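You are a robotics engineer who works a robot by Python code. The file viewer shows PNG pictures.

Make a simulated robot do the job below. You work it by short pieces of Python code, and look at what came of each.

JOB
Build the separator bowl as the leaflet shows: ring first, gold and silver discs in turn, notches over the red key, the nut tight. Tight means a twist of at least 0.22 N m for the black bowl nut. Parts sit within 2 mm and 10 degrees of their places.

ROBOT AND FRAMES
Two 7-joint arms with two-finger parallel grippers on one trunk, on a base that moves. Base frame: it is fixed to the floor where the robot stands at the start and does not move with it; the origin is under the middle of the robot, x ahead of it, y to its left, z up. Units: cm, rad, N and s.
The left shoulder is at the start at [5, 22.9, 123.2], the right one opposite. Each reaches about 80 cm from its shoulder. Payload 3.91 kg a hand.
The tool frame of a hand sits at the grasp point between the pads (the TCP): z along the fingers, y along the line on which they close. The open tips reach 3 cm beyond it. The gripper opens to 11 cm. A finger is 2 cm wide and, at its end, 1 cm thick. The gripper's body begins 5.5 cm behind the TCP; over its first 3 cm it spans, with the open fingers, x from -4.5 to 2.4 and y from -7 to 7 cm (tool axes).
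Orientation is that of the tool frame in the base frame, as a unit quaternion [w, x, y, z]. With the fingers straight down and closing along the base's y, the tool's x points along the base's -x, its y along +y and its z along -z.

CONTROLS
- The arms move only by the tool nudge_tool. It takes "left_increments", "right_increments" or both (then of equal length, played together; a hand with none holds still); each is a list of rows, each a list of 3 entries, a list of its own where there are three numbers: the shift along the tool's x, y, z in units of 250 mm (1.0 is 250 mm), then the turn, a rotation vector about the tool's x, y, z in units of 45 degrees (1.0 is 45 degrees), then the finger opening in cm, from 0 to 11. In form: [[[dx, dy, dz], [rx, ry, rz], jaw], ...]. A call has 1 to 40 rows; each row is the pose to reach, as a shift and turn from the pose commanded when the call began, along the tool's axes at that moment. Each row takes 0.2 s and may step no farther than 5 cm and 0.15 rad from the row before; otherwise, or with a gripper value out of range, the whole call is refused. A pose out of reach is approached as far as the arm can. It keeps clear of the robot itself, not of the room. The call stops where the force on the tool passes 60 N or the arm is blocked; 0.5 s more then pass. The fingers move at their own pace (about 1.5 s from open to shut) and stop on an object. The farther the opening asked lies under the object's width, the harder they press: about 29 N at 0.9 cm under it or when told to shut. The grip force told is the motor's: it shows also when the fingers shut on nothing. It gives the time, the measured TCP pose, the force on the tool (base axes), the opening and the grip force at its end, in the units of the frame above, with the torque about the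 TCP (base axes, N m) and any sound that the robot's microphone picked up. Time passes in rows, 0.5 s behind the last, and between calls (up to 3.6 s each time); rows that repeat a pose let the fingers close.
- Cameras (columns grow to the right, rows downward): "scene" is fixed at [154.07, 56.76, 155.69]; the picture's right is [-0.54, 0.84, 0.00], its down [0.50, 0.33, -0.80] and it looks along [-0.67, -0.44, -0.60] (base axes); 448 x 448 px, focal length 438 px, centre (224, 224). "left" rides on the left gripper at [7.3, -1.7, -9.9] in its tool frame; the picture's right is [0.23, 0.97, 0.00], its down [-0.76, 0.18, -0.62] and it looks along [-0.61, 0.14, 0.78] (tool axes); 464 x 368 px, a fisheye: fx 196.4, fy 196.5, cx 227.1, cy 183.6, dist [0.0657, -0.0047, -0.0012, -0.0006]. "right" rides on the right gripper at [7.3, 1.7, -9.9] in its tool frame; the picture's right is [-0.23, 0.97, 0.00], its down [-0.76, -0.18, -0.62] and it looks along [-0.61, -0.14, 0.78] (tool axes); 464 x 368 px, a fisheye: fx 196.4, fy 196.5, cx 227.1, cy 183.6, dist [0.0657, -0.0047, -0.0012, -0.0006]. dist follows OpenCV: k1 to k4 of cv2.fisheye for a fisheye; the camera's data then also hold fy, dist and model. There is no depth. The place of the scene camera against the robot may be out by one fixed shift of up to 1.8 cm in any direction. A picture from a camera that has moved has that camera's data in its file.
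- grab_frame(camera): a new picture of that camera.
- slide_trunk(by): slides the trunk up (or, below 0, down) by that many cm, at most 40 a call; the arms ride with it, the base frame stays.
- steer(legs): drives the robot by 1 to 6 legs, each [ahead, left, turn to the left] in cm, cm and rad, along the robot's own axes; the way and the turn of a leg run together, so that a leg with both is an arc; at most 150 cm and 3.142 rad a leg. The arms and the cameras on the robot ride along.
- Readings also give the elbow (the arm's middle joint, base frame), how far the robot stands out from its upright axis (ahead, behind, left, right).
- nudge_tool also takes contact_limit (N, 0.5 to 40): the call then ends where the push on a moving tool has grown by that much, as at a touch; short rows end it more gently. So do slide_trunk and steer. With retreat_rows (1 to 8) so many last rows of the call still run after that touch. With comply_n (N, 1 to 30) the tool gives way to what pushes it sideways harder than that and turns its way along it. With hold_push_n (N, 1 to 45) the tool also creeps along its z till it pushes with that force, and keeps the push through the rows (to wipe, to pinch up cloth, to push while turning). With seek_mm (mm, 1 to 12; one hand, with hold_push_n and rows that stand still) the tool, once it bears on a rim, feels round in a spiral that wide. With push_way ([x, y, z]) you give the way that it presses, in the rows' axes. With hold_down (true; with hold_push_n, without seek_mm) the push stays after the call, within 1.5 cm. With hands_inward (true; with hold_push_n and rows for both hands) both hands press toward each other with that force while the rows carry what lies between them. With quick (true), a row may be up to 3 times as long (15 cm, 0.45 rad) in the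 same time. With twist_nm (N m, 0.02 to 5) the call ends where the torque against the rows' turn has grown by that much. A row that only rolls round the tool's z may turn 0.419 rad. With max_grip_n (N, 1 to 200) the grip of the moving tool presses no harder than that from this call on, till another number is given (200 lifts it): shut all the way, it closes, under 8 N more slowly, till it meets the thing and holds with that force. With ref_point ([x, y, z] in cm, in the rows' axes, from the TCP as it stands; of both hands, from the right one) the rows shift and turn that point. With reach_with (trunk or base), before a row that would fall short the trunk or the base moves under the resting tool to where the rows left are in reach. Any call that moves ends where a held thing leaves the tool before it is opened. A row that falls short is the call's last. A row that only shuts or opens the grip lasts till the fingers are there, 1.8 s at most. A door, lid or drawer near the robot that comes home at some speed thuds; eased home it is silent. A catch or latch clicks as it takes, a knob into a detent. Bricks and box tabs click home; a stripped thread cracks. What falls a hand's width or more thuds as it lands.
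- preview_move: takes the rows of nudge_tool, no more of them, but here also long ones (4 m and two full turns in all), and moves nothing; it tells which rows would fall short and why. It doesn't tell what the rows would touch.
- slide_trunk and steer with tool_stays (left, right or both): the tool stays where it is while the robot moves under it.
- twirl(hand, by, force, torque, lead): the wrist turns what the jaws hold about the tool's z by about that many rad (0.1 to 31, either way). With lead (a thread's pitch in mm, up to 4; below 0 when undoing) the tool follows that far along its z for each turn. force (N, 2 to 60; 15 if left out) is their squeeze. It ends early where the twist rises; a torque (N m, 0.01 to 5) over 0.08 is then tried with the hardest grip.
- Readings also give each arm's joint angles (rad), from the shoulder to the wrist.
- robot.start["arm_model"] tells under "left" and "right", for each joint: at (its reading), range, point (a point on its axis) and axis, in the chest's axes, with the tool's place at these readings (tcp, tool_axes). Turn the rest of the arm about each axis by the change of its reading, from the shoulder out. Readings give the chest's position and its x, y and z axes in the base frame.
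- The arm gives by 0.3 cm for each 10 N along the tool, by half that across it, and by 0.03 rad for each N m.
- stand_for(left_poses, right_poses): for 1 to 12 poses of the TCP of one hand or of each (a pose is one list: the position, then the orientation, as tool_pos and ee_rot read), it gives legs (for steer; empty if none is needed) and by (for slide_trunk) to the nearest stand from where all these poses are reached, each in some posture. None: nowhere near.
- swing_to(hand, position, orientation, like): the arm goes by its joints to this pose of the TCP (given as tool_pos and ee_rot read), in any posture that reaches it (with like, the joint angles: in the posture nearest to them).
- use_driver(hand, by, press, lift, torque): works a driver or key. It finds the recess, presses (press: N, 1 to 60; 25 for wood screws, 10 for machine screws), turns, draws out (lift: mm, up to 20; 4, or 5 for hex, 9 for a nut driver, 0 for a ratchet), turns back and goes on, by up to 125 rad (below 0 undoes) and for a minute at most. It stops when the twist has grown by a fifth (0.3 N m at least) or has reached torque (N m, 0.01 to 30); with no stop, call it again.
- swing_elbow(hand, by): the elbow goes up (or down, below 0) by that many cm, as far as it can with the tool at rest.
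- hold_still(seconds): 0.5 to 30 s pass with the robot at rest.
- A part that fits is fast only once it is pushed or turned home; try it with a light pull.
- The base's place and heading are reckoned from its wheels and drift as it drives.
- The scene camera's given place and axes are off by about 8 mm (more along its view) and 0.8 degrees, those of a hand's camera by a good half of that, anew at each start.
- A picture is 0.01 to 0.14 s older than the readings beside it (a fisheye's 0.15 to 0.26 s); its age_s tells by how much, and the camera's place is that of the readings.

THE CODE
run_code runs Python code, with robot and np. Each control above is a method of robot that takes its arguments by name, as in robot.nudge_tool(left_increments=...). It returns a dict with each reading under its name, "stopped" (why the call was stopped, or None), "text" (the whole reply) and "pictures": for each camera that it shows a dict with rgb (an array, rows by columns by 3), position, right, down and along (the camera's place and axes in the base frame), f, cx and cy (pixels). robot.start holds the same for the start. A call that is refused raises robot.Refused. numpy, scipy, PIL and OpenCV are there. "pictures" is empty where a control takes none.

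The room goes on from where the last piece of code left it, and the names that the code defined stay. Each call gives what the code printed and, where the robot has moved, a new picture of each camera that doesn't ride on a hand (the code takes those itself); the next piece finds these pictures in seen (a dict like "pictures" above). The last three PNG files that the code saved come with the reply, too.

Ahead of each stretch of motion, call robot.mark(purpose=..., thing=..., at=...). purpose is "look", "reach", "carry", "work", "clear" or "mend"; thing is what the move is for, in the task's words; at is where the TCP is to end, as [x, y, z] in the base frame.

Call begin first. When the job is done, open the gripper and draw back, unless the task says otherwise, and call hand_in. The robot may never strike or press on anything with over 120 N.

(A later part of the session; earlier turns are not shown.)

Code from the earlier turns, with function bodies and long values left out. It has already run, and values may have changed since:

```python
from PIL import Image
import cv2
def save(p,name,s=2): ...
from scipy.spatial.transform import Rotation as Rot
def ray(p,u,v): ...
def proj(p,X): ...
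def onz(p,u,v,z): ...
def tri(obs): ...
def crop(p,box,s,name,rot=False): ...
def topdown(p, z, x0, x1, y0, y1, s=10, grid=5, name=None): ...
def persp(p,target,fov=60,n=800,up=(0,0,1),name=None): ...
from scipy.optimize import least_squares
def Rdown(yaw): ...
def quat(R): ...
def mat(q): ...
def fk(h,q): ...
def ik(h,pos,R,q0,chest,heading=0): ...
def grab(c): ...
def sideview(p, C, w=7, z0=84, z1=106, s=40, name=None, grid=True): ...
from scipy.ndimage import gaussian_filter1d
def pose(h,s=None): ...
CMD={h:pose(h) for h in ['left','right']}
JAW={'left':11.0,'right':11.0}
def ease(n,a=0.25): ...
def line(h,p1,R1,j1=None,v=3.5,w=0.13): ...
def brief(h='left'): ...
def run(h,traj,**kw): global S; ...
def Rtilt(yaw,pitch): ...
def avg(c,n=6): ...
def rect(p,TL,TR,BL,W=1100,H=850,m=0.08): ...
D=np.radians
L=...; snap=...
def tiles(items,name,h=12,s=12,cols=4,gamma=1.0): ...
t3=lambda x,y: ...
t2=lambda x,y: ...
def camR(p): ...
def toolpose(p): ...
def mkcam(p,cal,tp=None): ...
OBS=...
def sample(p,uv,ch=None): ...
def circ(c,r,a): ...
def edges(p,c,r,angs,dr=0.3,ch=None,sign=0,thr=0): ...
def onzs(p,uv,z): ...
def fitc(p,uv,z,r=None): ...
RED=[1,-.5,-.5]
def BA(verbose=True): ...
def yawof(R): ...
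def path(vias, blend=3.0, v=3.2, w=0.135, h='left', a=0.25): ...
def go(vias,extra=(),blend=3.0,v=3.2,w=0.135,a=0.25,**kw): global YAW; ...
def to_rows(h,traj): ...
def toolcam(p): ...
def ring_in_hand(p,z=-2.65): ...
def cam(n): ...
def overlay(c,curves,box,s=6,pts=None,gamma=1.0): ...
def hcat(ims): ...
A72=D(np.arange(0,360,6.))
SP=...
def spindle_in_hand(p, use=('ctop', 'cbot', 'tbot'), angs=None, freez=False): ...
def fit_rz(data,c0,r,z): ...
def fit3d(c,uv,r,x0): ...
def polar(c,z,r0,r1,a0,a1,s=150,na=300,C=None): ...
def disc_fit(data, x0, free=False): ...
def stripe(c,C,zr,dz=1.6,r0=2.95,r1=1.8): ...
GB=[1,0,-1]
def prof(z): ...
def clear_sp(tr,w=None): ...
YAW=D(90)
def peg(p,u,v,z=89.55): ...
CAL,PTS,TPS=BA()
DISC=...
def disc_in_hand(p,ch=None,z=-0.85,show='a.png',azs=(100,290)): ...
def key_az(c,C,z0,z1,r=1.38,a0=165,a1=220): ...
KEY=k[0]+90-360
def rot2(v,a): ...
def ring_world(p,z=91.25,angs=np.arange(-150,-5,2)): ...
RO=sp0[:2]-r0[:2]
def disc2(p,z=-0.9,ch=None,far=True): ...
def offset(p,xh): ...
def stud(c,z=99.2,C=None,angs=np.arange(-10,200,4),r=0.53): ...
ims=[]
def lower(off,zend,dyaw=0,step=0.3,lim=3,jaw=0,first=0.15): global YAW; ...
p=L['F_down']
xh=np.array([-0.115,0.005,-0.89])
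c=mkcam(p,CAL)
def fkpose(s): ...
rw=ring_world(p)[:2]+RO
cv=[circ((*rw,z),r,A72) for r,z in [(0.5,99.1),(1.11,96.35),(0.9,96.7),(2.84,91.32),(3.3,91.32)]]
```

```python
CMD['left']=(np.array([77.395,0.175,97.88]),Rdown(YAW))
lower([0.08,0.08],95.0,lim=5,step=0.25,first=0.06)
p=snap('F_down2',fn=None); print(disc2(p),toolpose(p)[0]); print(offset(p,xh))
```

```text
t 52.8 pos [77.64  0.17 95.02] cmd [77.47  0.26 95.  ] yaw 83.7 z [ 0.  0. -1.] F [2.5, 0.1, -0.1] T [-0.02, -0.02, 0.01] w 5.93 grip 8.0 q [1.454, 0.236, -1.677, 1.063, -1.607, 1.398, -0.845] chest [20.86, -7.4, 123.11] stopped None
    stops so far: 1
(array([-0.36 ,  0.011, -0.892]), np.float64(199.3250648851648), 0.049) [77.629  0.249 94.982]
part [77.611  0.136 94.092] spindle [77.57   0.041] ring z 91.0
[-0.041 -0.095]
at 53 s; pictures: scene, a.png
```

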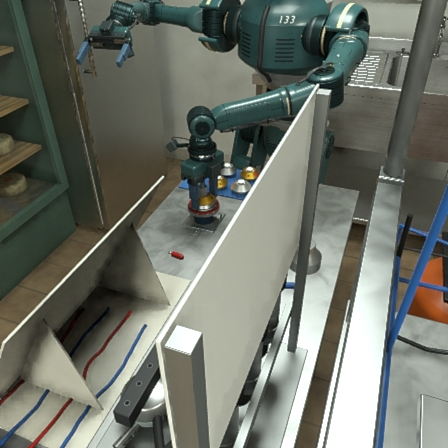

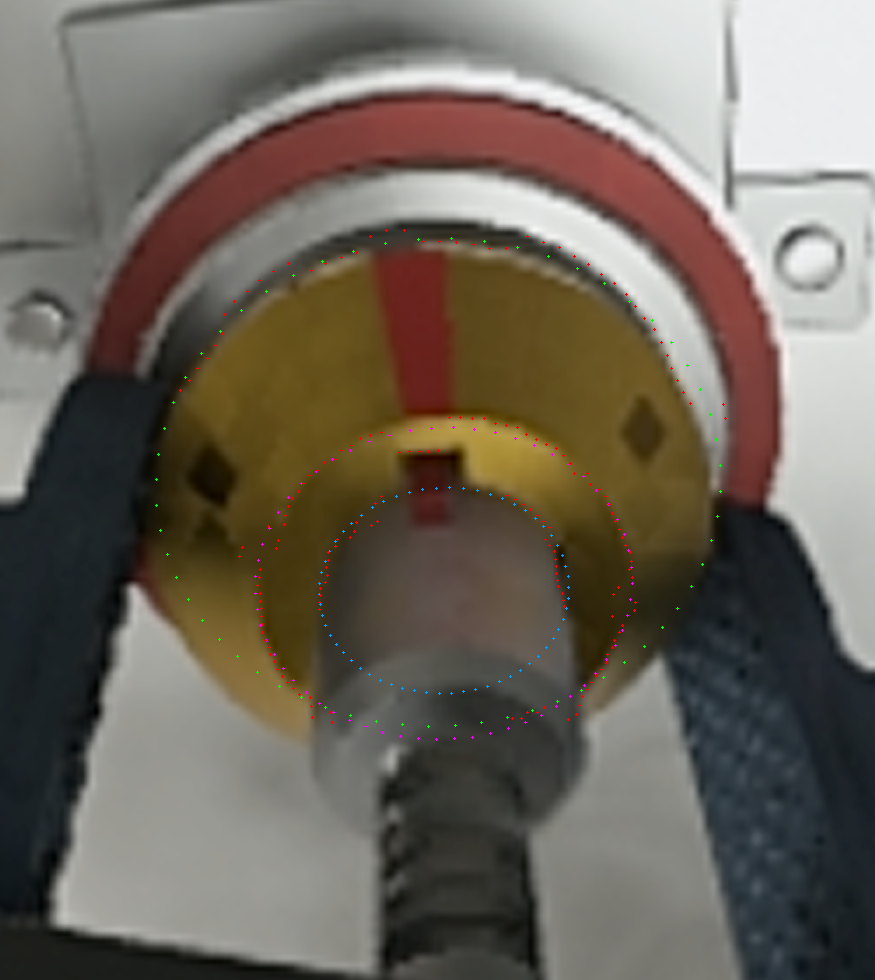

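```python
g=CMD['left'][0]+[0.05,-0.05,0]
robot.mark(purpose="clear",thing="gold disc",at=[77.5,0.1,102])
run('left',[(g,Rdown(YAW),6.7)])
p=snap('F_rel',fn=None)
def stack(p,z,ch=None,show='a.png'):
    c=mkcam(p,CAL); x=np.r_[SP,z]; o=c['position']; rw=ring_world(p,angs=np.arange(-135,-20,2))
    G=[(2.97,-1.6,np.arange(-150,-10,3)),(1.8,0,np.arange(-190,30,3))]
    for it in range(4):
        UV=[edges(c,x+[0,0,dz],r,a,0.15,ch) for r,dz,a in G]; rays=[np.array([ray(c,*q)[1] for q in uv]) for uv in UV]
        f=lambda x:np.concatenate([np.linalg.norm((o+d*((x[2]+dz-o[2])/d[:,2])[:,None])[:,:2]-x[:2],axis=1)-r for (r,dz,a),d in zip(G,rays)])
        s=least_squares(f,x,loss='soft_l1',f_scale=0.02); x=s.x
    Image.fromarray(overlay(c,[circ(x+[0,0,dz],r,A72) for r,dz,a in G],(170,85,295,225),7,np.vstack(UV),0.8)).save(show)
    print('disc',x,'res',round(float(np.median(np.abs(s.fun))),3),'stripe',stripe(c,x,x[2]-1.55,1.55),'ring',rw,'tool',toolpose(p)[0])
    return x
stack(p,93.0)
```

```text
t 53.4 pos [77.57  0.16 95.06] cmd [77.52  0.2  95.  ] yaw 83.7 z [ 0.  0. -1.] F [0.0, -0.8, -0.4] T [-0.05, -0.01, 0.03] w 6.74 grip 0.1 q [1.452, 0.232, -1.677, 1.061, -1.607, 1.398, -0.845] chest [20.84, -7.4, 123.11] stopped None
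    stops so far: 1
disc [77.72  -0.111 93.4  ] res 0.015 stripe (np.float64(-77.62910784049836), np.float32(0.39)) ring [77.688 -0.085 91.217] tool [77.592  0.136 95.008]
at 53 s; pictures: scene, a.png
```

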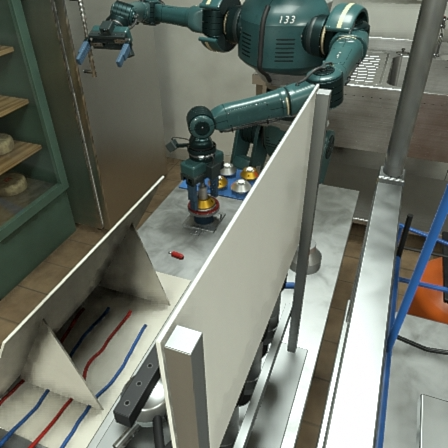

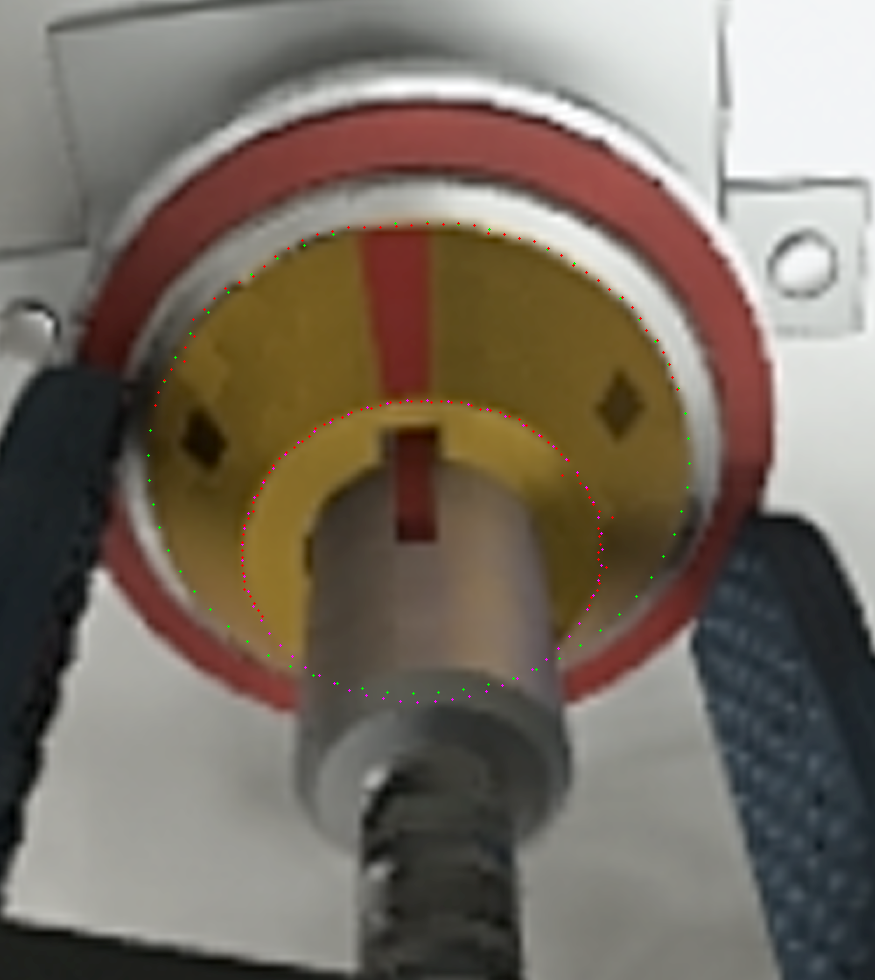

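```python
NOT={'A':85,'B':-33,'C':-117,'D':-63.5,'E':-7}
def to_disc(k,yw,z=93.6,jaw=6.7,name='disc'):
    g=CMD['left'][0]; T=DISC[k]
    vias=[((g[0],g[1],104.2),YAW+0.15*(yw-YAW),jaw),((*T,100.5),YAW+0.9*(yw-YAW),jaw),((*T,z),yw,jaw)]
    cl=clear_sp(path(vias,[3,5],v=0.5,w=0.02)[8:]); print('clear',cl,len(path(vias,[3,5])))
    assert cl>0.25
    robot.mark(purpose="reach",thing=name,at=[round(T[0],2),round(T[1],2),90.2])
    go(vias,blend=[3,5],a=0.3)
to_disc('D',D(102),name="silver disc")
p=snap('D_hover',s=3)
c=mkcam(p,CAL)
Image.fromarray(hcat([sideview(c,SP,5,86,100,60),sideview(avg('scene',6),(77.5,0.5),5,86,100,60)])).save('b.png')
```

```text
clear 0.7439215146176106 12
t 56.5 pos [60.11  0.99 93.75] cmd [60.33  0.8  93.6 ] yaw 102.2 z [-0.001 -0.002 -1.   ] F [0.6, -0.4, 0.6] T [-0.01, 0.01, -0.02] w 6.74 grip 0.0 q [1.44, 0.532, -1.758, 1.902, -1.763, 1.372, 0.042] chest [20.84, -7.4, 123.1] stopped None
    stops so far: 1
at 56 s; pictures: scene, a.png, b.png
```

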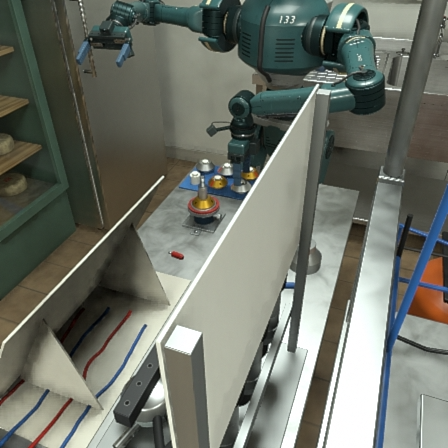

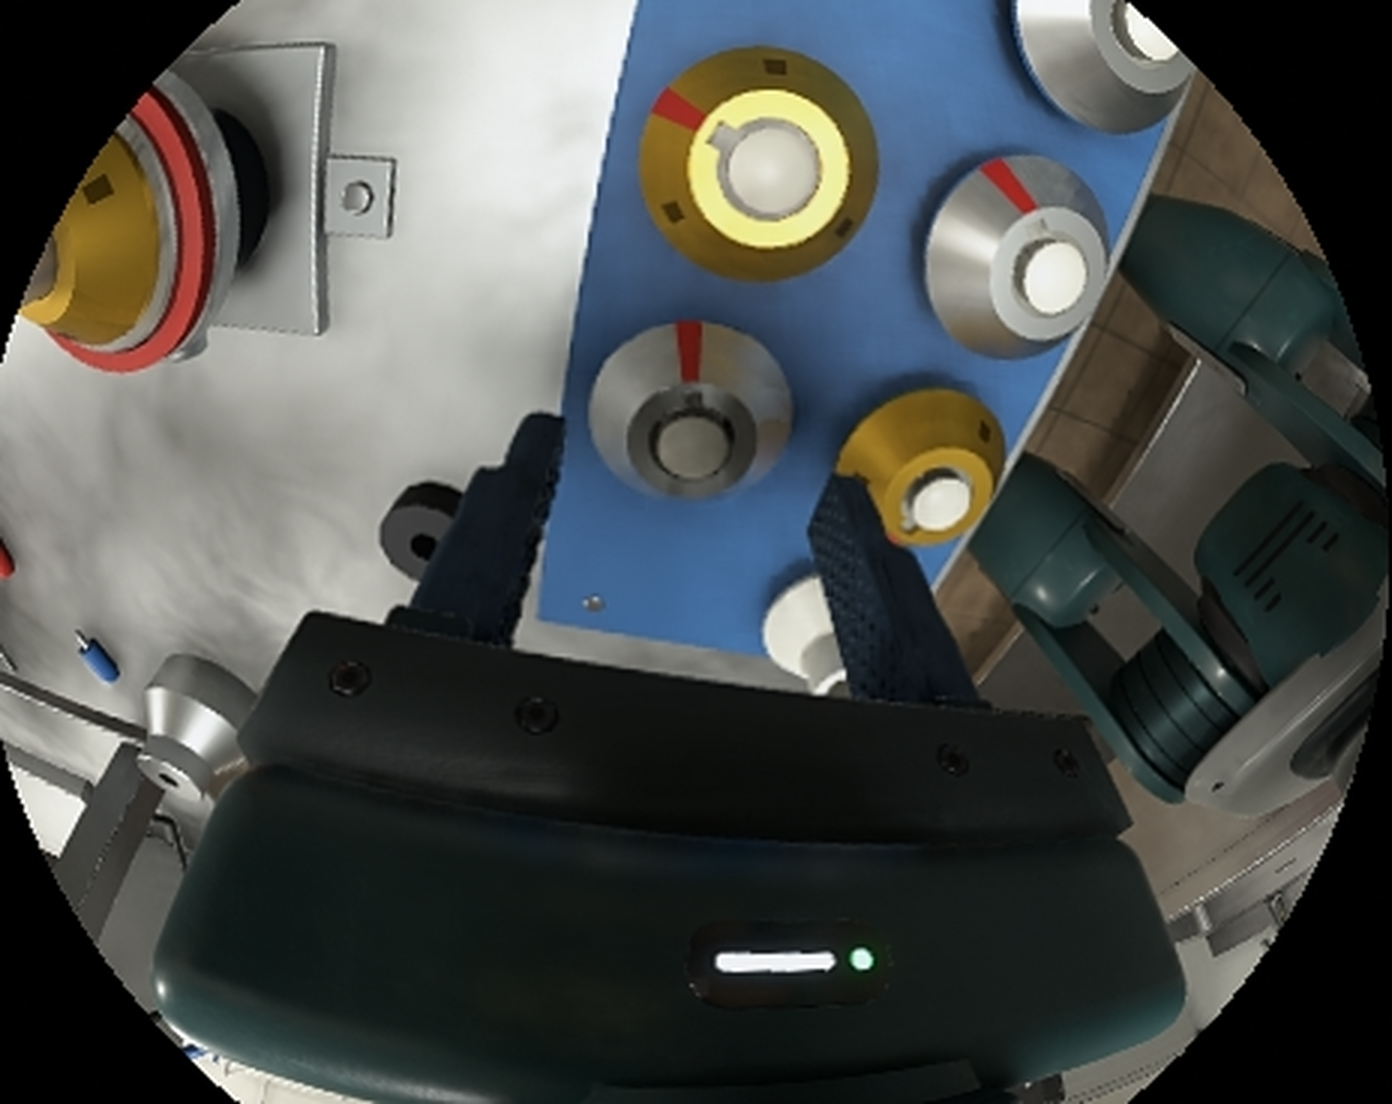

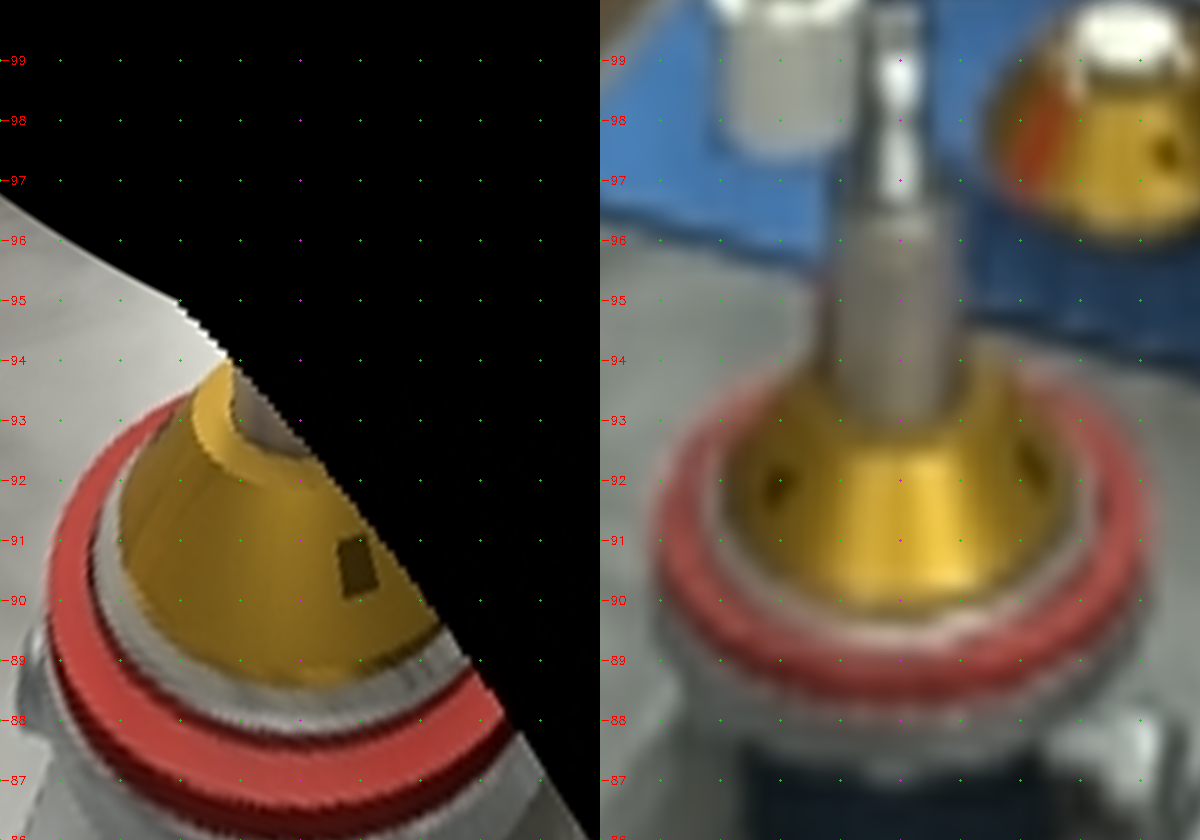

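```python
def disc_world(p,k,z=89.32,ch=None,show=None):
    c=mkcam(p,CAL); x=np.r_[DISC[k],z]; o=c['position']; az=np.degrees(np.arctan2(o[1]-x[1],o[0]-x[0]))
    G=[(2.98,-1.6,az+np.arange(-110,110,3),GB),(1.81,0,az+np.arange(-150,150,3),ch)]
    for it in range(3):
        UV=[edges(c,x+[0,0,dz],r,a,0.25,cc) for r,dz,a,cc in G]; rays=[np.array([ray(c,*q)[1] for q in uv]) for uv in UV]
        f=lambda y:np.concatenate([np.linalg.norm((o+d*((z+g[1]-o[2])/d[:,2])[:,None])[:,:2]-y,axis=1)-g[0] for g,d in zip(G,rays)])
        s=least_squares(f,x[:2],loss='soft_l1',f_scale=0.02); x[:2]=s.x
    return x,round(float(np.median(np.abs(s.fun))),3),stripe(c,x,z-1.55,1.55)
for k in 'DEBA': print(k,disc_world(L['D_hover'],k),DISC[k])
def grip_disc(k,z=90.2):
    g=np.r_[DISC[k],z]; R=Rdown(YAW); j=JAW['left']
    go([(g,YAW,j)],extra=[(g,R,j),(g,R,0),(g,R,0)],v=1.2,a=0.35,max_grip_n=10,contact_limit=6)
    p=snap(k+'_grip',fn=None); print(toolpose(p)[0]); r=disc2(p,89.35-toolpose(p)[0][2]); print(r); return r
r=grip_disc('D')
```

```text
D (array([60.307,  0.863, 89.32 ]), 0.025, (np.float64(-62.755674773736416), np.float32(0.57))) [60.33  0.8 ]
E (array([61.856, -6.227, 89.32 ]), 0.008, (np.float64(-7.62190389829675), np.float32(0.43))) [61.88 -6.31]
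B (array([54.273, -7.904, 89.32 ]), 0.025, (np.float64(-32.84378544465659), np.float32(0.6))) [54.29 -7.97]
A (array([52.739, -0.798, 89.32 ]), 0.017, (np.float64(-31.5), np.float32(0.05))) [52.75 -0.86]
t 59.3 pos [60.46  0.78 90.33] cmd [60.33  0.8  90.2 ] yaw 102.2 z [-0.003 -0.    -1.   ] F [0.6, -0.7, -0.3] T [-0.02, 0.02, -0.01] w 5.92 grip 7.9 q [1.377, 0.508, -1.792, 1.847, -1.826, 1.319, 0.03] chest [20.84, -7.4, 123.1] stopped None
    stops so far: 1
[60.455  0.777 90.262]
(array([ 0.155,  0.018, -0.998]), np.float64(194.787020922426), 0.013)
at 59 s; pictures: scene, a.png
```

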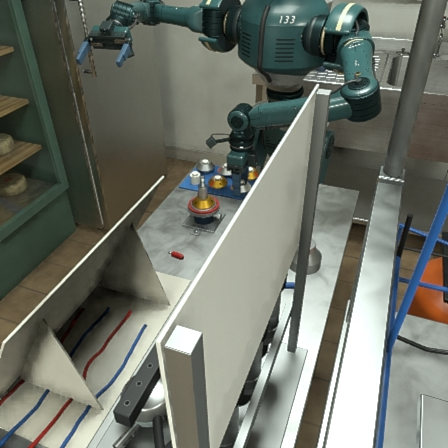

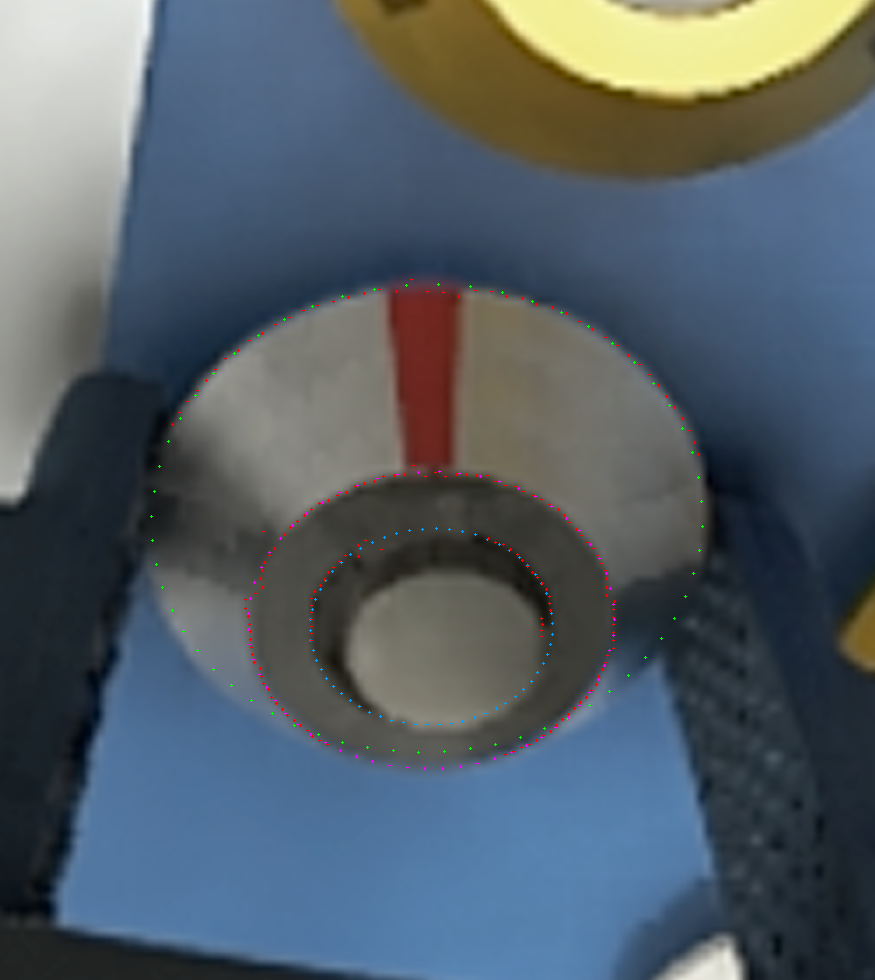

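```python
def inhand(r):
    x=r[0]; dz=x[1]/0.24*0.6
    return np.array([x[0]-0.84*dz,0,x[2]+dz])
def carry_disc(k,xh,az,name,bias=(0,0.05)):
    yw=D(KEY+360-az); T=SP+bias-rot2(xh,yw); g=CMD['left'][0]; d=(T-g[:2])/np.linalg.norm(T-g[:2])
    zo=97.45-xh[2]
    vias=[((g[0],g[1],93.5),YAW,0),((*(g[:2]+3*d),104),YAW+0.4*(yw-YAW),0),((*T,104.5),yw,0),((*T,zo+1.0),yw,0)]
    bl=[2,7,2.0]
    tr=path(vias,bl,v=0.3,w=0.02); m=min(p[2]-3 for p,R,j in tr if 0.8<np.linalg.norm(p[:2]-SP)<5.5); assert m>100.3
    robot.mark(purpose="carry",thing=name,at=[round(T[0],2),round(T[1],2),95])
    go(vias,extra=[(np.r_[T,zo+e],Rdown(yw),0) for e in (0.55,0.2,0)],blend=bl,v=2.2,w=0.125,a=0.25)
    p=snap(k+'_over',fn=None); print(disc2(p,xh[2]),toolpose(p)[0]); off=offset(p,xh); print('off',off)
    c=mkcam(p,CAL); rw=ring_world(p); C=rw[:2]+RO; dz=rw[2]-91.25
    cv=[circ((*C,z+dz),r,A72) for r,z in [(0.48,99.2),(1.11,96.4),(0.9,96.7),(3.3,91.32)]]
    Image.fromarray(overlay(c,cv,(180,85,285,215),8,gamma=0.7)).save('a.png')
    return off
xh=inhand(r); print(xh)
off=carry_disc('D',xh,r[1],"silver disc")
```

```text
[ 0.116  0.    -0.952]
t 63.9 pos [77.64 -0.12 98.46] cmd [77.52 -0.06 98.4 ] yaw 87.6 z [-0.006  0.003 -1.   ] F [-0.8, -0.2, -1.0] T [-0.03, -0.02, -0.01] w 5.92 grip 7.7 q [1.496, 0.237, -1.634, 1.082, -1.597, 1.47, -0.766] chest [20.85, -7.39, 123.1] stopped None
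    stops so far: 1
(array([ 0.092,  0.002, -0.896]), np.float64(194.84327018285342), 0.027) [77.63  -0.173 98.389]
part [77.631 -0.054 97.437] spindle [77.556 -0.033] ring z 91.11
off [-0.075  0.021]
at 64 s; pictures: scene, a.png
```

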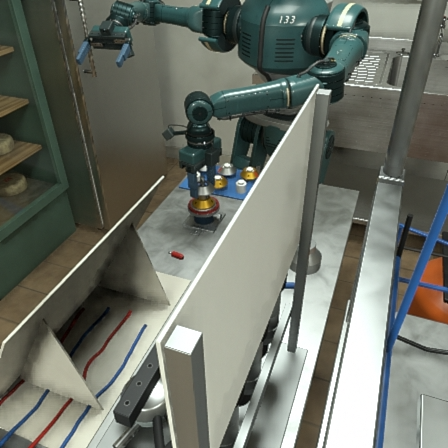

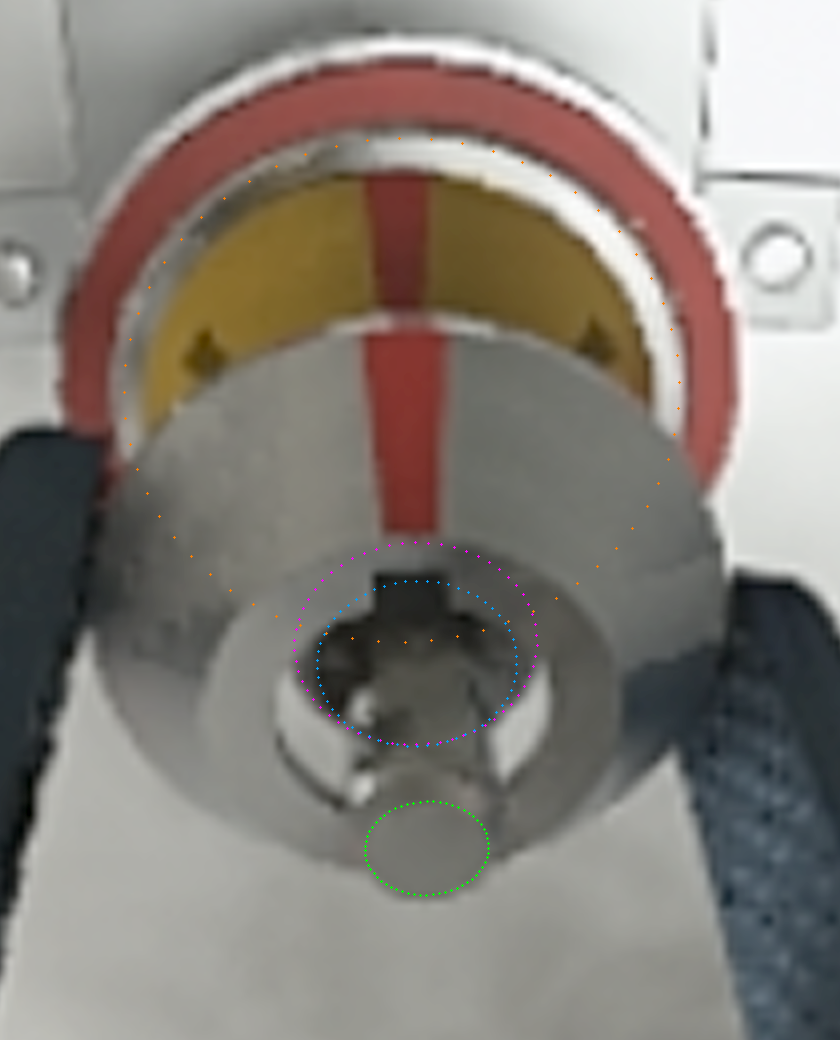

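```python
lower([-0.03,0.02],95.0,lim=6,step=0.3,first=0.15)
p=snap('D_down',fn=None); print(disc2(p,xh[2]),toolpose(p)[0]); print(offset(p,xh))
```

```text
t 65.7 pos [77.51 -0.04 97.68] cmd [77.51 -0.04 97.68] yaw 87.6 z [-0.003  0.    -1.   ] F [0.1, -0.1, -0.3] T [0.01, 0.04, -0.01] w 5.87 grip 8.2 q [1.482, 0.237, -1.639, 1.077, -1.604, 1.454, -0.768] chest [20.84, -7.39, 123.09] stopped stopped in row 7 (left hand): the force on the tool changed by as much as was asked; the commanded pose now lies on the row's line, as far along as the tool got
    stops so far: 1 | stopped in row 7 (left hand): the force on the tool changed by as much as was asked; the commanded pose now lies on the row's line, as far along as the tool got
(array([-0.003,  0.035, -0.821]), np.float64(191.28770376518952), 0.094) [77.58  -0.057 97.603]
part [77.583  0.058 96.651] spindle [77.533  0.112] ring z 91.25
[-0.05   0.054]
at 66 s; pictures: scene, a.png
```

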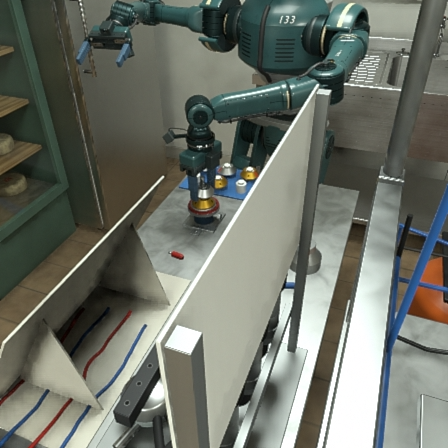

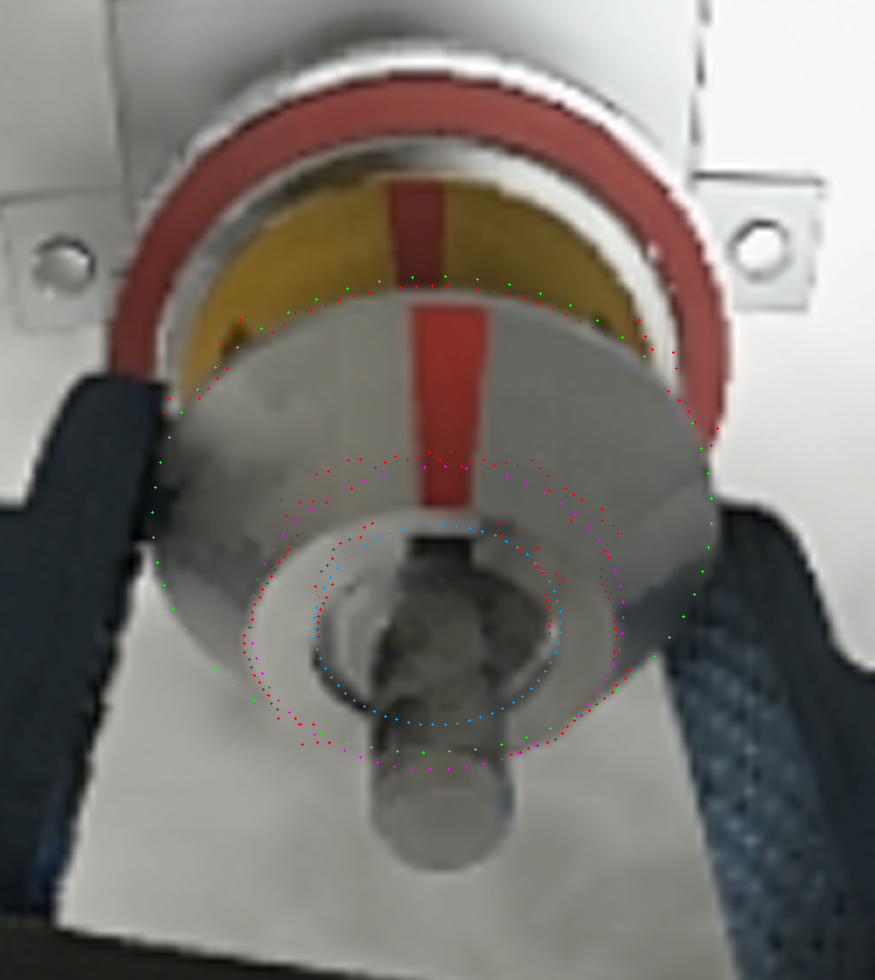

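```python
def ring3(x,r,dz,a):
    sh=np.shape(a*r); return (Rot.from_rotvec([x[3],x[4],0]).apply(circ((0,0,dz),r,a).reshape(-1,3))+x[:3]).reshape(*sh,3)
def edges3(c,x,r,dz,angs,dr,ch=None,thr=0.0):
    rs=np.linspace(r-dr,r+dr,61); A,Rr=np.meshgrid(D(np.array(angs,float)),rs,indexing='ij')
    uv=proj(c,ring3(x,Rr,dz,A)); g=0
    for cc in np.eye(3): g=g+np.gradient(gaussian_filter1d(sample(c,uv,cc),2,axis=1),axis=1)**2
    g=np.sqrt(g/3)/(dr/30)*0.07
    k=g.argmax(1); i=np.arange(len(k)); ok=(k>1)&(k<59)&(g[i,k]>thr)
    return uv[i,k][ok]
def disc3(c,x0,G,dr=0.15,thr=6,show='a.png',box=(175,100,290,215),s=9):
    x=np.array(x0,float); o=c['position']
    for it in range(5):
        UV=[edges3(c,x,r,dz,a,dr if it<3 else 0.1,thr=thr) for r,dz,a in G]; rays=[np.array([ray(c,*q)[1] for q in uv]).reshape(-1,3) for uv in UV]
        def f(x):
            n=Rot.from_rotvec([x[3],x[4],0]).apply([0,0,1.]); res=[]
            for (r,dz,a),d in zip(G,rays):
                C=x[:3]+n*dz; X=o+d*(((C-o)@n)/(d@n))[:,None]; res.append(np.linalg.norm(X-C,axis=1)-r)
            return np.concatenate(res)
        sol=least_squares(f,x,loss='soft_l1',f_scale=0.02); x=sol.x
    a=np.arange(150,240,0.25); T,A=np.meshgrid(np.linspace(.2,.8,12),D(a),indexing='ij')
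    X=np.stack([ring3(x,2.97+(1.81-2.97)*t,-1.5*(1-t),D(a)) for t in T[:,0]]); uv=proj(c,X)
    sgn=(sample(c,uv,[1,-1,0])).mean(0); sgn-=np.median(sgn); w=np.clip(sgn/sgn.max(),.3,.7)-.3; az=(a*w).sum()/w.sum()
    if show: Image.fromarray(overlay(c,[ring3(x,r,dz,A72) for r,dz,a in G],box,s,np.vstack(UV),0.7)).save(show)
    return x,az,round(float(np.median(np.abs(sol.fun))),3)
GD=[(3.0,-1.62,np.arange(110,275,3)),(1.82,0,np.r_[np.arange(45,340,3)]),(1.19,0,np.r_[np.arange(55,172,4),np.arange(215,335,4)])]
print(disc3(toolcam(L['D_over']),[0.15,0,-1,0,0],GD,show='b.png'))
print(disc3(toolcam(L['D_grip']),[0.15,0,-1,0,0],GD,show=None))
print(disc3(toolcam(L['D_down']),[0.38,0,-1,0,0.15],GD))
```

```text
(array([ 0.174,  0.023, -1.023,  0.004,  0.01 ]), np.float64(194.91302995423737), 0.022)
(array([ 0.22 ,  0.036, -1.083,  0.   ,  0.01 ]), np.float64(194.82767150858913), 0.013)
(array([ 0.189,  0.04 , -0.735, -0.023,  0.177]), np.float64(191.24108821023958), 0.023)
at 66 s; pictures: b.png, a.png
```

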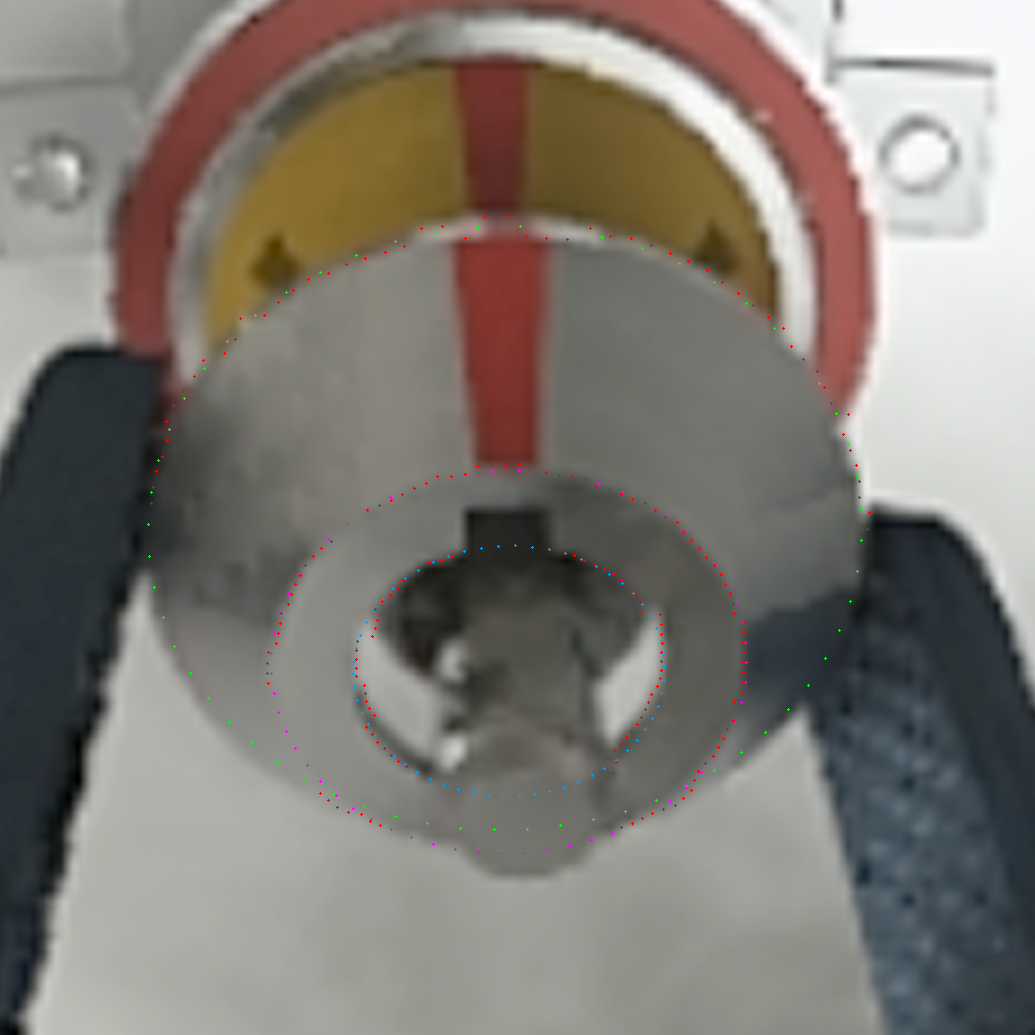

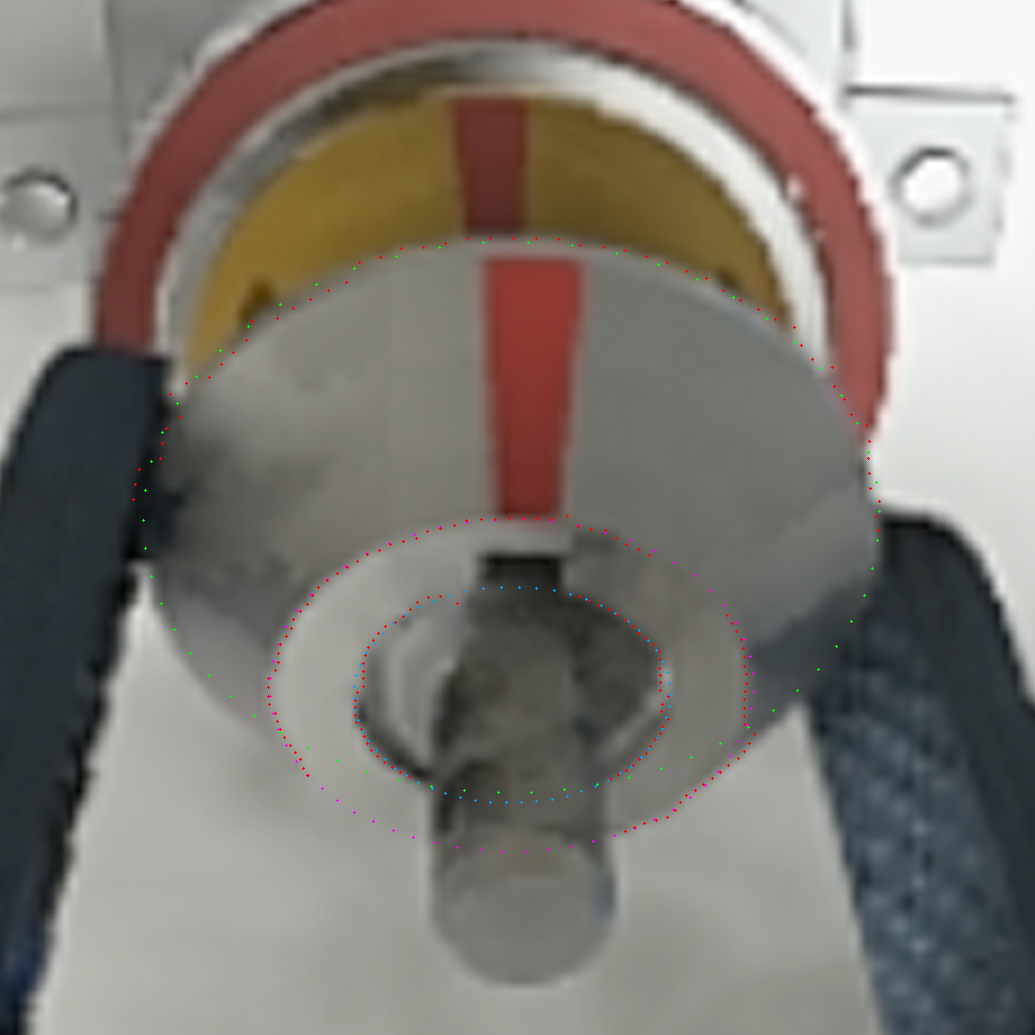

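```python
H0=Rdown(0)
def level_pose(x,az):
    # hand orientation that makes the held disc level, notch at KEY
    Q=Rot.from_rotvec([x[3],x[4],0]).as_matrix()
    W=Rot.from_euler('z',D(KEY-az)).as_matrix()@Q.T
    return W@H0,W
x=np.array([0.189,0.04,-0.735,-0.02,0.172]); R1,W=level_pose(x,191.24)
CMD['left']=(np.array([77.49,-0.04,97.62]),Rdown(D(87.55)))
p0,R0=CMD['left']; h0=p0+R0@H0.T@x[:3]; h1=np.array([77.47,0.06,97.3]); rv=Rot.from_matrix(R1@R0.T).as_rotvec()
tr=[]
for s_,sz in zip([0.15,0.5,0.85,1],[0.5,0.9,1,1]):
    R=Rot.from_rotvec(rv*s_).as_matrix()@R0; tr.append((h0+(h1-h0)*sz-R@H0.T@x[:3],R,0))
robot.mark(purpose="mend",thing="silver disc",at=[77.5,-0.1,95.0])
run('left',tr,max_grip_n=22)
p=snap('D_lev',fn=None); x,az,e=disc3(toolcam(p),x,GD); print(x,az,e); off=offset(p,x[:3]); print(off)
t,R=toolpose(p); Wd=R@H0.T@Rot.from_rotvec([x[3],x[4],0]).as_matrix(); v=Wd@[np.cos(D(az)),np.sin(D(az)),0]; print(Wd[:,2],np.degrees(np.arctan2(v[1],v[0])))
```

```text
t 66.8 pos [77.68 -0.36 98.11] cmd [77.53 -0.25 97.99] yaw 90.5 z [-0.018  0.169 -0.985] F [0.2, -0.9, -0.3] T [0.01, 0.0, 0.0] w 5.82 grip 19.7 q [1.513, 0.12, -1.702, 0.969, -1.637, 1.566, -0.705] chest [20.85, -7.41, 123.1] stopped None
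    stops so far: 1
[ 0.234  0.046 -0.78  -0.022  0.175] 191.2047639883221 0.019
part [77.622 -0.028 97.291] spindle [77.569  0.234] ring z 91.12
[-0.053  0.262]
[-0.006  0.005  1.   ] -78.25460804916877
at 67 s; pictures: scene, a.png
```

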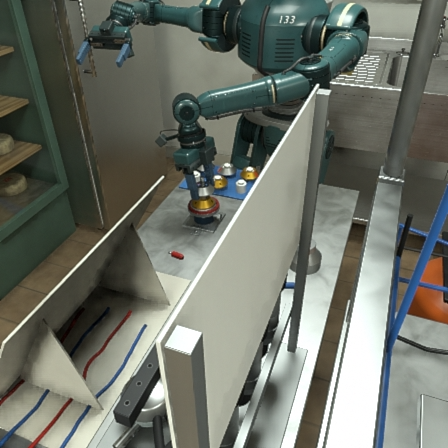

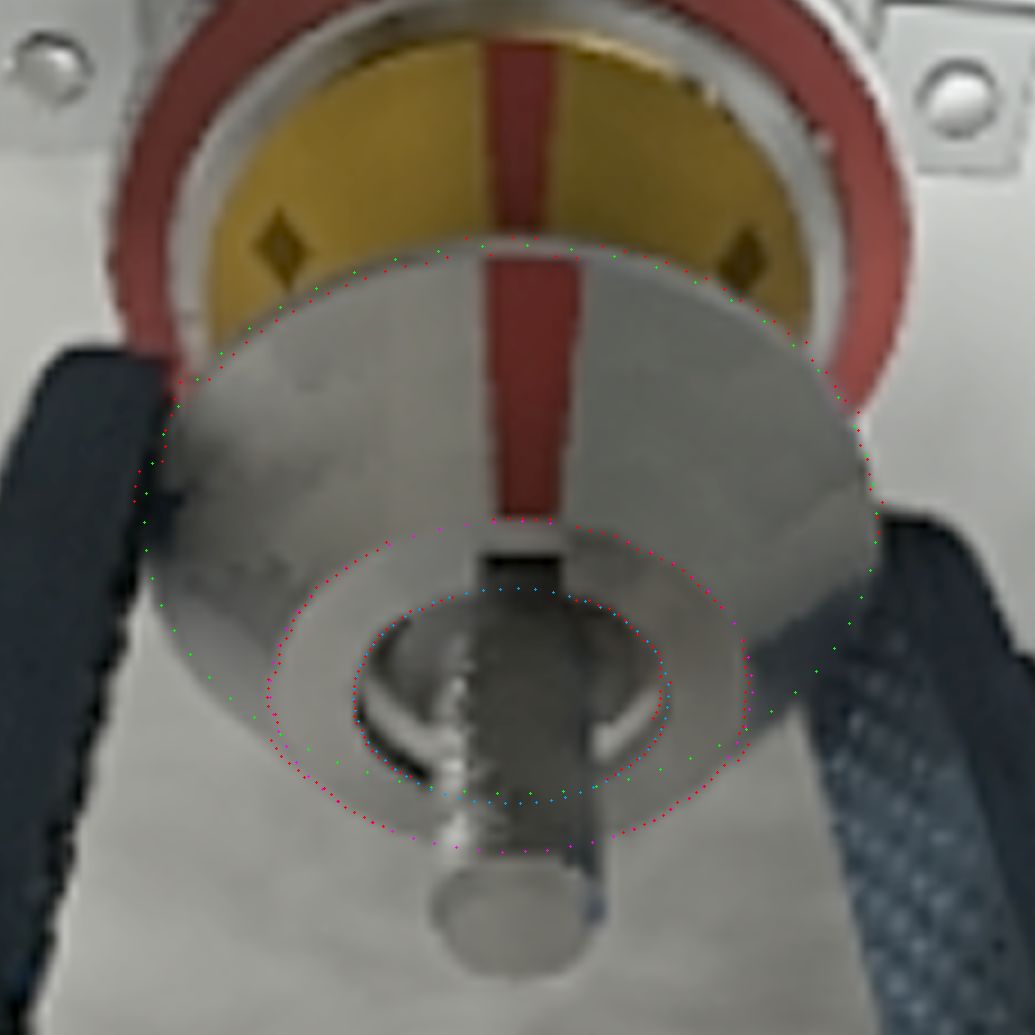

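```python
def patch(c,X,h,s=25):
    g=np.arange(-h,h+1e-6,1/s); A,B=np.meshgrid(g,g,indexing='ij')
    uv=proj(c,np.stack([X[0]+A,X[1]+B,X[2]+0*A],-1)).astype(np.float32)
    ok=(np.hypot(uv[...,0]-231.5,uv[...,1]-183.5)<228).all() and uv[...,1].min()>1
    return cv2.remap(c['rgb'].astype(np.float32),uv[...,0],uv[...,1],cv2.INTER_CUBIC),ok
def track(cr,c,X,h=0.9,m=0.48,s=25):
    T,o1=patch(cr,X,h); I,o2=patch(c,X,h+m)
    if not(o1 and o2): return None
    hp=lambda a:a-cv2.GaussianBlur(a,(0,0),8)
    M=cv2.matchTemplate(hp(I),hp(T),cv2.TM_CCOEFF_NORMED); i,j=np.unravel_index(M.argmax(),M.shape)
    if min(i,j)<1 or max(i,j)>M.shape[0]-2 or M[i,j]<0.7: return None
    q=lambda a,b,c:0.5*(a-c)/(a-2*b+c)
    d=np.array([i+q(*M[i-1:i+2,j]),j+q(*M[i,j-1:j+2])])/s-m
    return proj(c,X+np.r_[d,0]),M[i,j]
REF=cam('sp_low')
MK={k:(onz(REF,*OBS[k]['sp_low'],z),h) for k,z,h in [('boltF',86.2,1.2),('boltN',86.2,1.2),('pl2',86.25,.8),('pl3',86.25,.8),('leafc',86.1,1.0),('matd',86.25,.6)]+[('p'+q,89.55,1.0) for q in 'ABDEF']}
MK['plug']=(onz(REF,*t3(268,390),86.55),2.0); MK['plugb']=(onz(REF,*t3(255,598),86.55),2.0)
MK['white']=(tri([(REF,*t3(1167,676)),(cam('sp_hover'),*t3(1093,571)),(cam('slip'),*t3(1281,423)),(cam('P1'),*t2(432,156))])[0],1.6); print(MK['white'])
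def locate(p,verbose=False):
    t,R=toolpose(p); c=mkcam(p,CAL); ob=[(k,X,track(REF,c,X,h)) for k,(X,h) in MK.items()]; ob=[o for o in ob if o[2] is not None]
    Xs=np.array([o[1] for o in ob]); U=np.array([o[2][0] for o in ob])
    tp=lambda d:(t+d[:3],Rot.from_rotvec(d[3:]).as_matrix()@R)
    f=lambda d:np.r_[((proj(mkcam(p,CAL,tp(d)),Xs)-U)/0.2).ravel(),d/[.1,.1,.1,.0015,.0015,.0015]]
    s=least_squares(f,np.zeros(6),loss='soft_l1',f_scale=1.5,x_scale='jac')
    if verbose: print([o[0] for o in ob],s.x,'rms px',(np.sqrt(np.mean(s.fun[:-6]**2))*0.2).round(2))
    return tp(s.x)
def ringfix(c,z=91.25):
    uv=edges(c,(*SP,z),4.02,np.arange(-135,-20,2),0.3,RED,-1); return fitc(c,uv,z,4.03)[0][:2]
for n in ['sp_hover','ring_set','ring_rel','F_over','F_down','F_down2','F_rel','D_over','D_down','D_lev']:
    TPS[n]=locate(L[n],True); print('   ',n,TPS[n][0],'cmd',L[n]['cmd'][0],'ring',ringfix(cam(n)))
for n,xx in [('F_over',[-0.08,0,-0.93]),('F_down',[-0.08,0,-0.93]),('F_down2',[-0.08,0,-0.93]),('D_over',[0.18,0.02,-1.03]),('D_down',[0.18,0.02,-1.03]),('D_down',x[:3]),('D_lev',x[:3])]:
    print(n,TPS[n][0]+TPS[n][1]@H0.T@xx)
xr=disc3(toolcam(L['F_rel']),[-0.2,-0.1,-1.7,0,0],GD[:2]+[(1.19,0,np.r_[np.arange(120,172,4),np.arange(215,260,4)])])[0]; print('F on tube',xr,TPS['F_rel'][0]+TPS['F_rel'][1]@H0.T@xr[:3])
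```

```text
(array([51.022,  6.256, 90.894]), 1.6)
['pl2', 'pl3', 'leafc', 'pA', 'pB', 'pD', 'pE', 'plug', 'white'] [-0.096  0.076  0.014  0.001  0.001  0.   ] rms px 0.18
    sp_hover [ 77.476   0.137 103.89 ] cmd [ 77.45   0.05 104.  ] ring [77.646  0.225]
['boltN', 'pl2', 'pl3', 'leafc', 'pA', 'pB', 'pD', 'pE', 'plug', 'plugb', 'white'] [-0.063 -0.03  -0.107 -0.    -0.001 -0.001] rms px 0.1
    ring_set [77.498  0.048 94.55 ] cmd [77.51  0.05 94.68] ring [77.47  0.06]
['boltN', 'pl2', 'pl3', 'leafc', 'pA', 'pB', 'pD', 'pE', 'plug', 'plugb', 'white'] [-0.052 -0.016 -0.104 -0.    -0.001 -0.   ] rms px 0.09
    ring_rel [77.513  0.062 94.558] cmd [77.54  0.09 94.66] ring [77.523 -0.119]
['boltF', 'pl2', 'pl3', 'leafc', 'pA', 'pB', 'pD', 'pE', 'plug', 'plugb', 'white'] [ 0.    -0.02   0.094  0.    -0.    -0.001] rms px 0.11
    F_over [77.618 -0.023 98.64 ] cmd [77.535  0.085 98.7  ] ring [77.469 -0.122]
['boltF', 'pl2', 'pl3', 'leafc', 'pA', 'pB', 'pD', 'pE', 'plug', 'white'] [-0.07  -0.127 -0.06   0.    -0.001 -0.   ] rms px 0.1
    F_down [77.445  0.018 97.761] cmd [77.46  0.16 97.91] ring [77.508 -0.103]
['pl2', 'pl3', 'leafc', 'pA', 'pD', 'pE', 'plug', 'white'] [-0.097 -0.047  0.118 -0.    -0.001  0.001] rms px 0.08
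    F_down2 [77.532  0.202 95.099] cmd [77.475  0.255 95.   ] ring [77.509 -0.109]
['pl2', 'pl3', 'leafc', 'pA', 'pD', 'pE', 'plug', 'white'] [-0.194 -0.007 -0.082  0.    -0.001 -0.   ] rms px 0.1
    F_rel [77.398  0.128 94.926] cmd [77.525  0.205 95.   ] ring [77.501 -0.117]
['boltF', 'pl2', 'pl3', 'leafc', 'pA', 'pB', 'pE', 'plug', 'plugb', 'white'] [-0.07   0.02   0.062  0.    -0.001  0.001] rms px 0.11
    D_over [77.56  -0.153 98.451] cmd [77.52  -0.061 98.402] ring [77.525 -0.106]
['boltF', 'pl2', 'pl3', 'leafc', 'pA', 'pB', 'pE', 'plug', 'white'] [-0.069 -0.109 -0.149 -0.    -0.     0.   ] rms px 0.07
    D_down [77.511 -0.166 97.454] cmd [77.51 -0.04 97.68] ring [77.496 -0.104]
['pl2', 'pl3', 'pA', 'pB', 'pD', 'pE'] [-0.051 -0.287 -0.085 -0.005 -0.001 -0.006] rms px 0.31
    D_lev [77.632 -0.676 97.934] cmd [77.529 -0.251 97.991] ring [77.576 -0.22 ]
F_over [77.613 -0.097 97.71 ]
F_down [77.441 -0.057 96.83 ]
F_down2 [77.524  0.123 94.169]
D_over [77.544  0.031 97.422]
D_down [77.496  0.014 96.424]
D_down [77.474  0.069 96.674]
D_lev [77.574 -0.318 97.204]
F on tube [-0.148 -0.136 -1.748  0.006  0.004] [77.517 -0.032 93.178]
at 67 s; pictures: a.png
```

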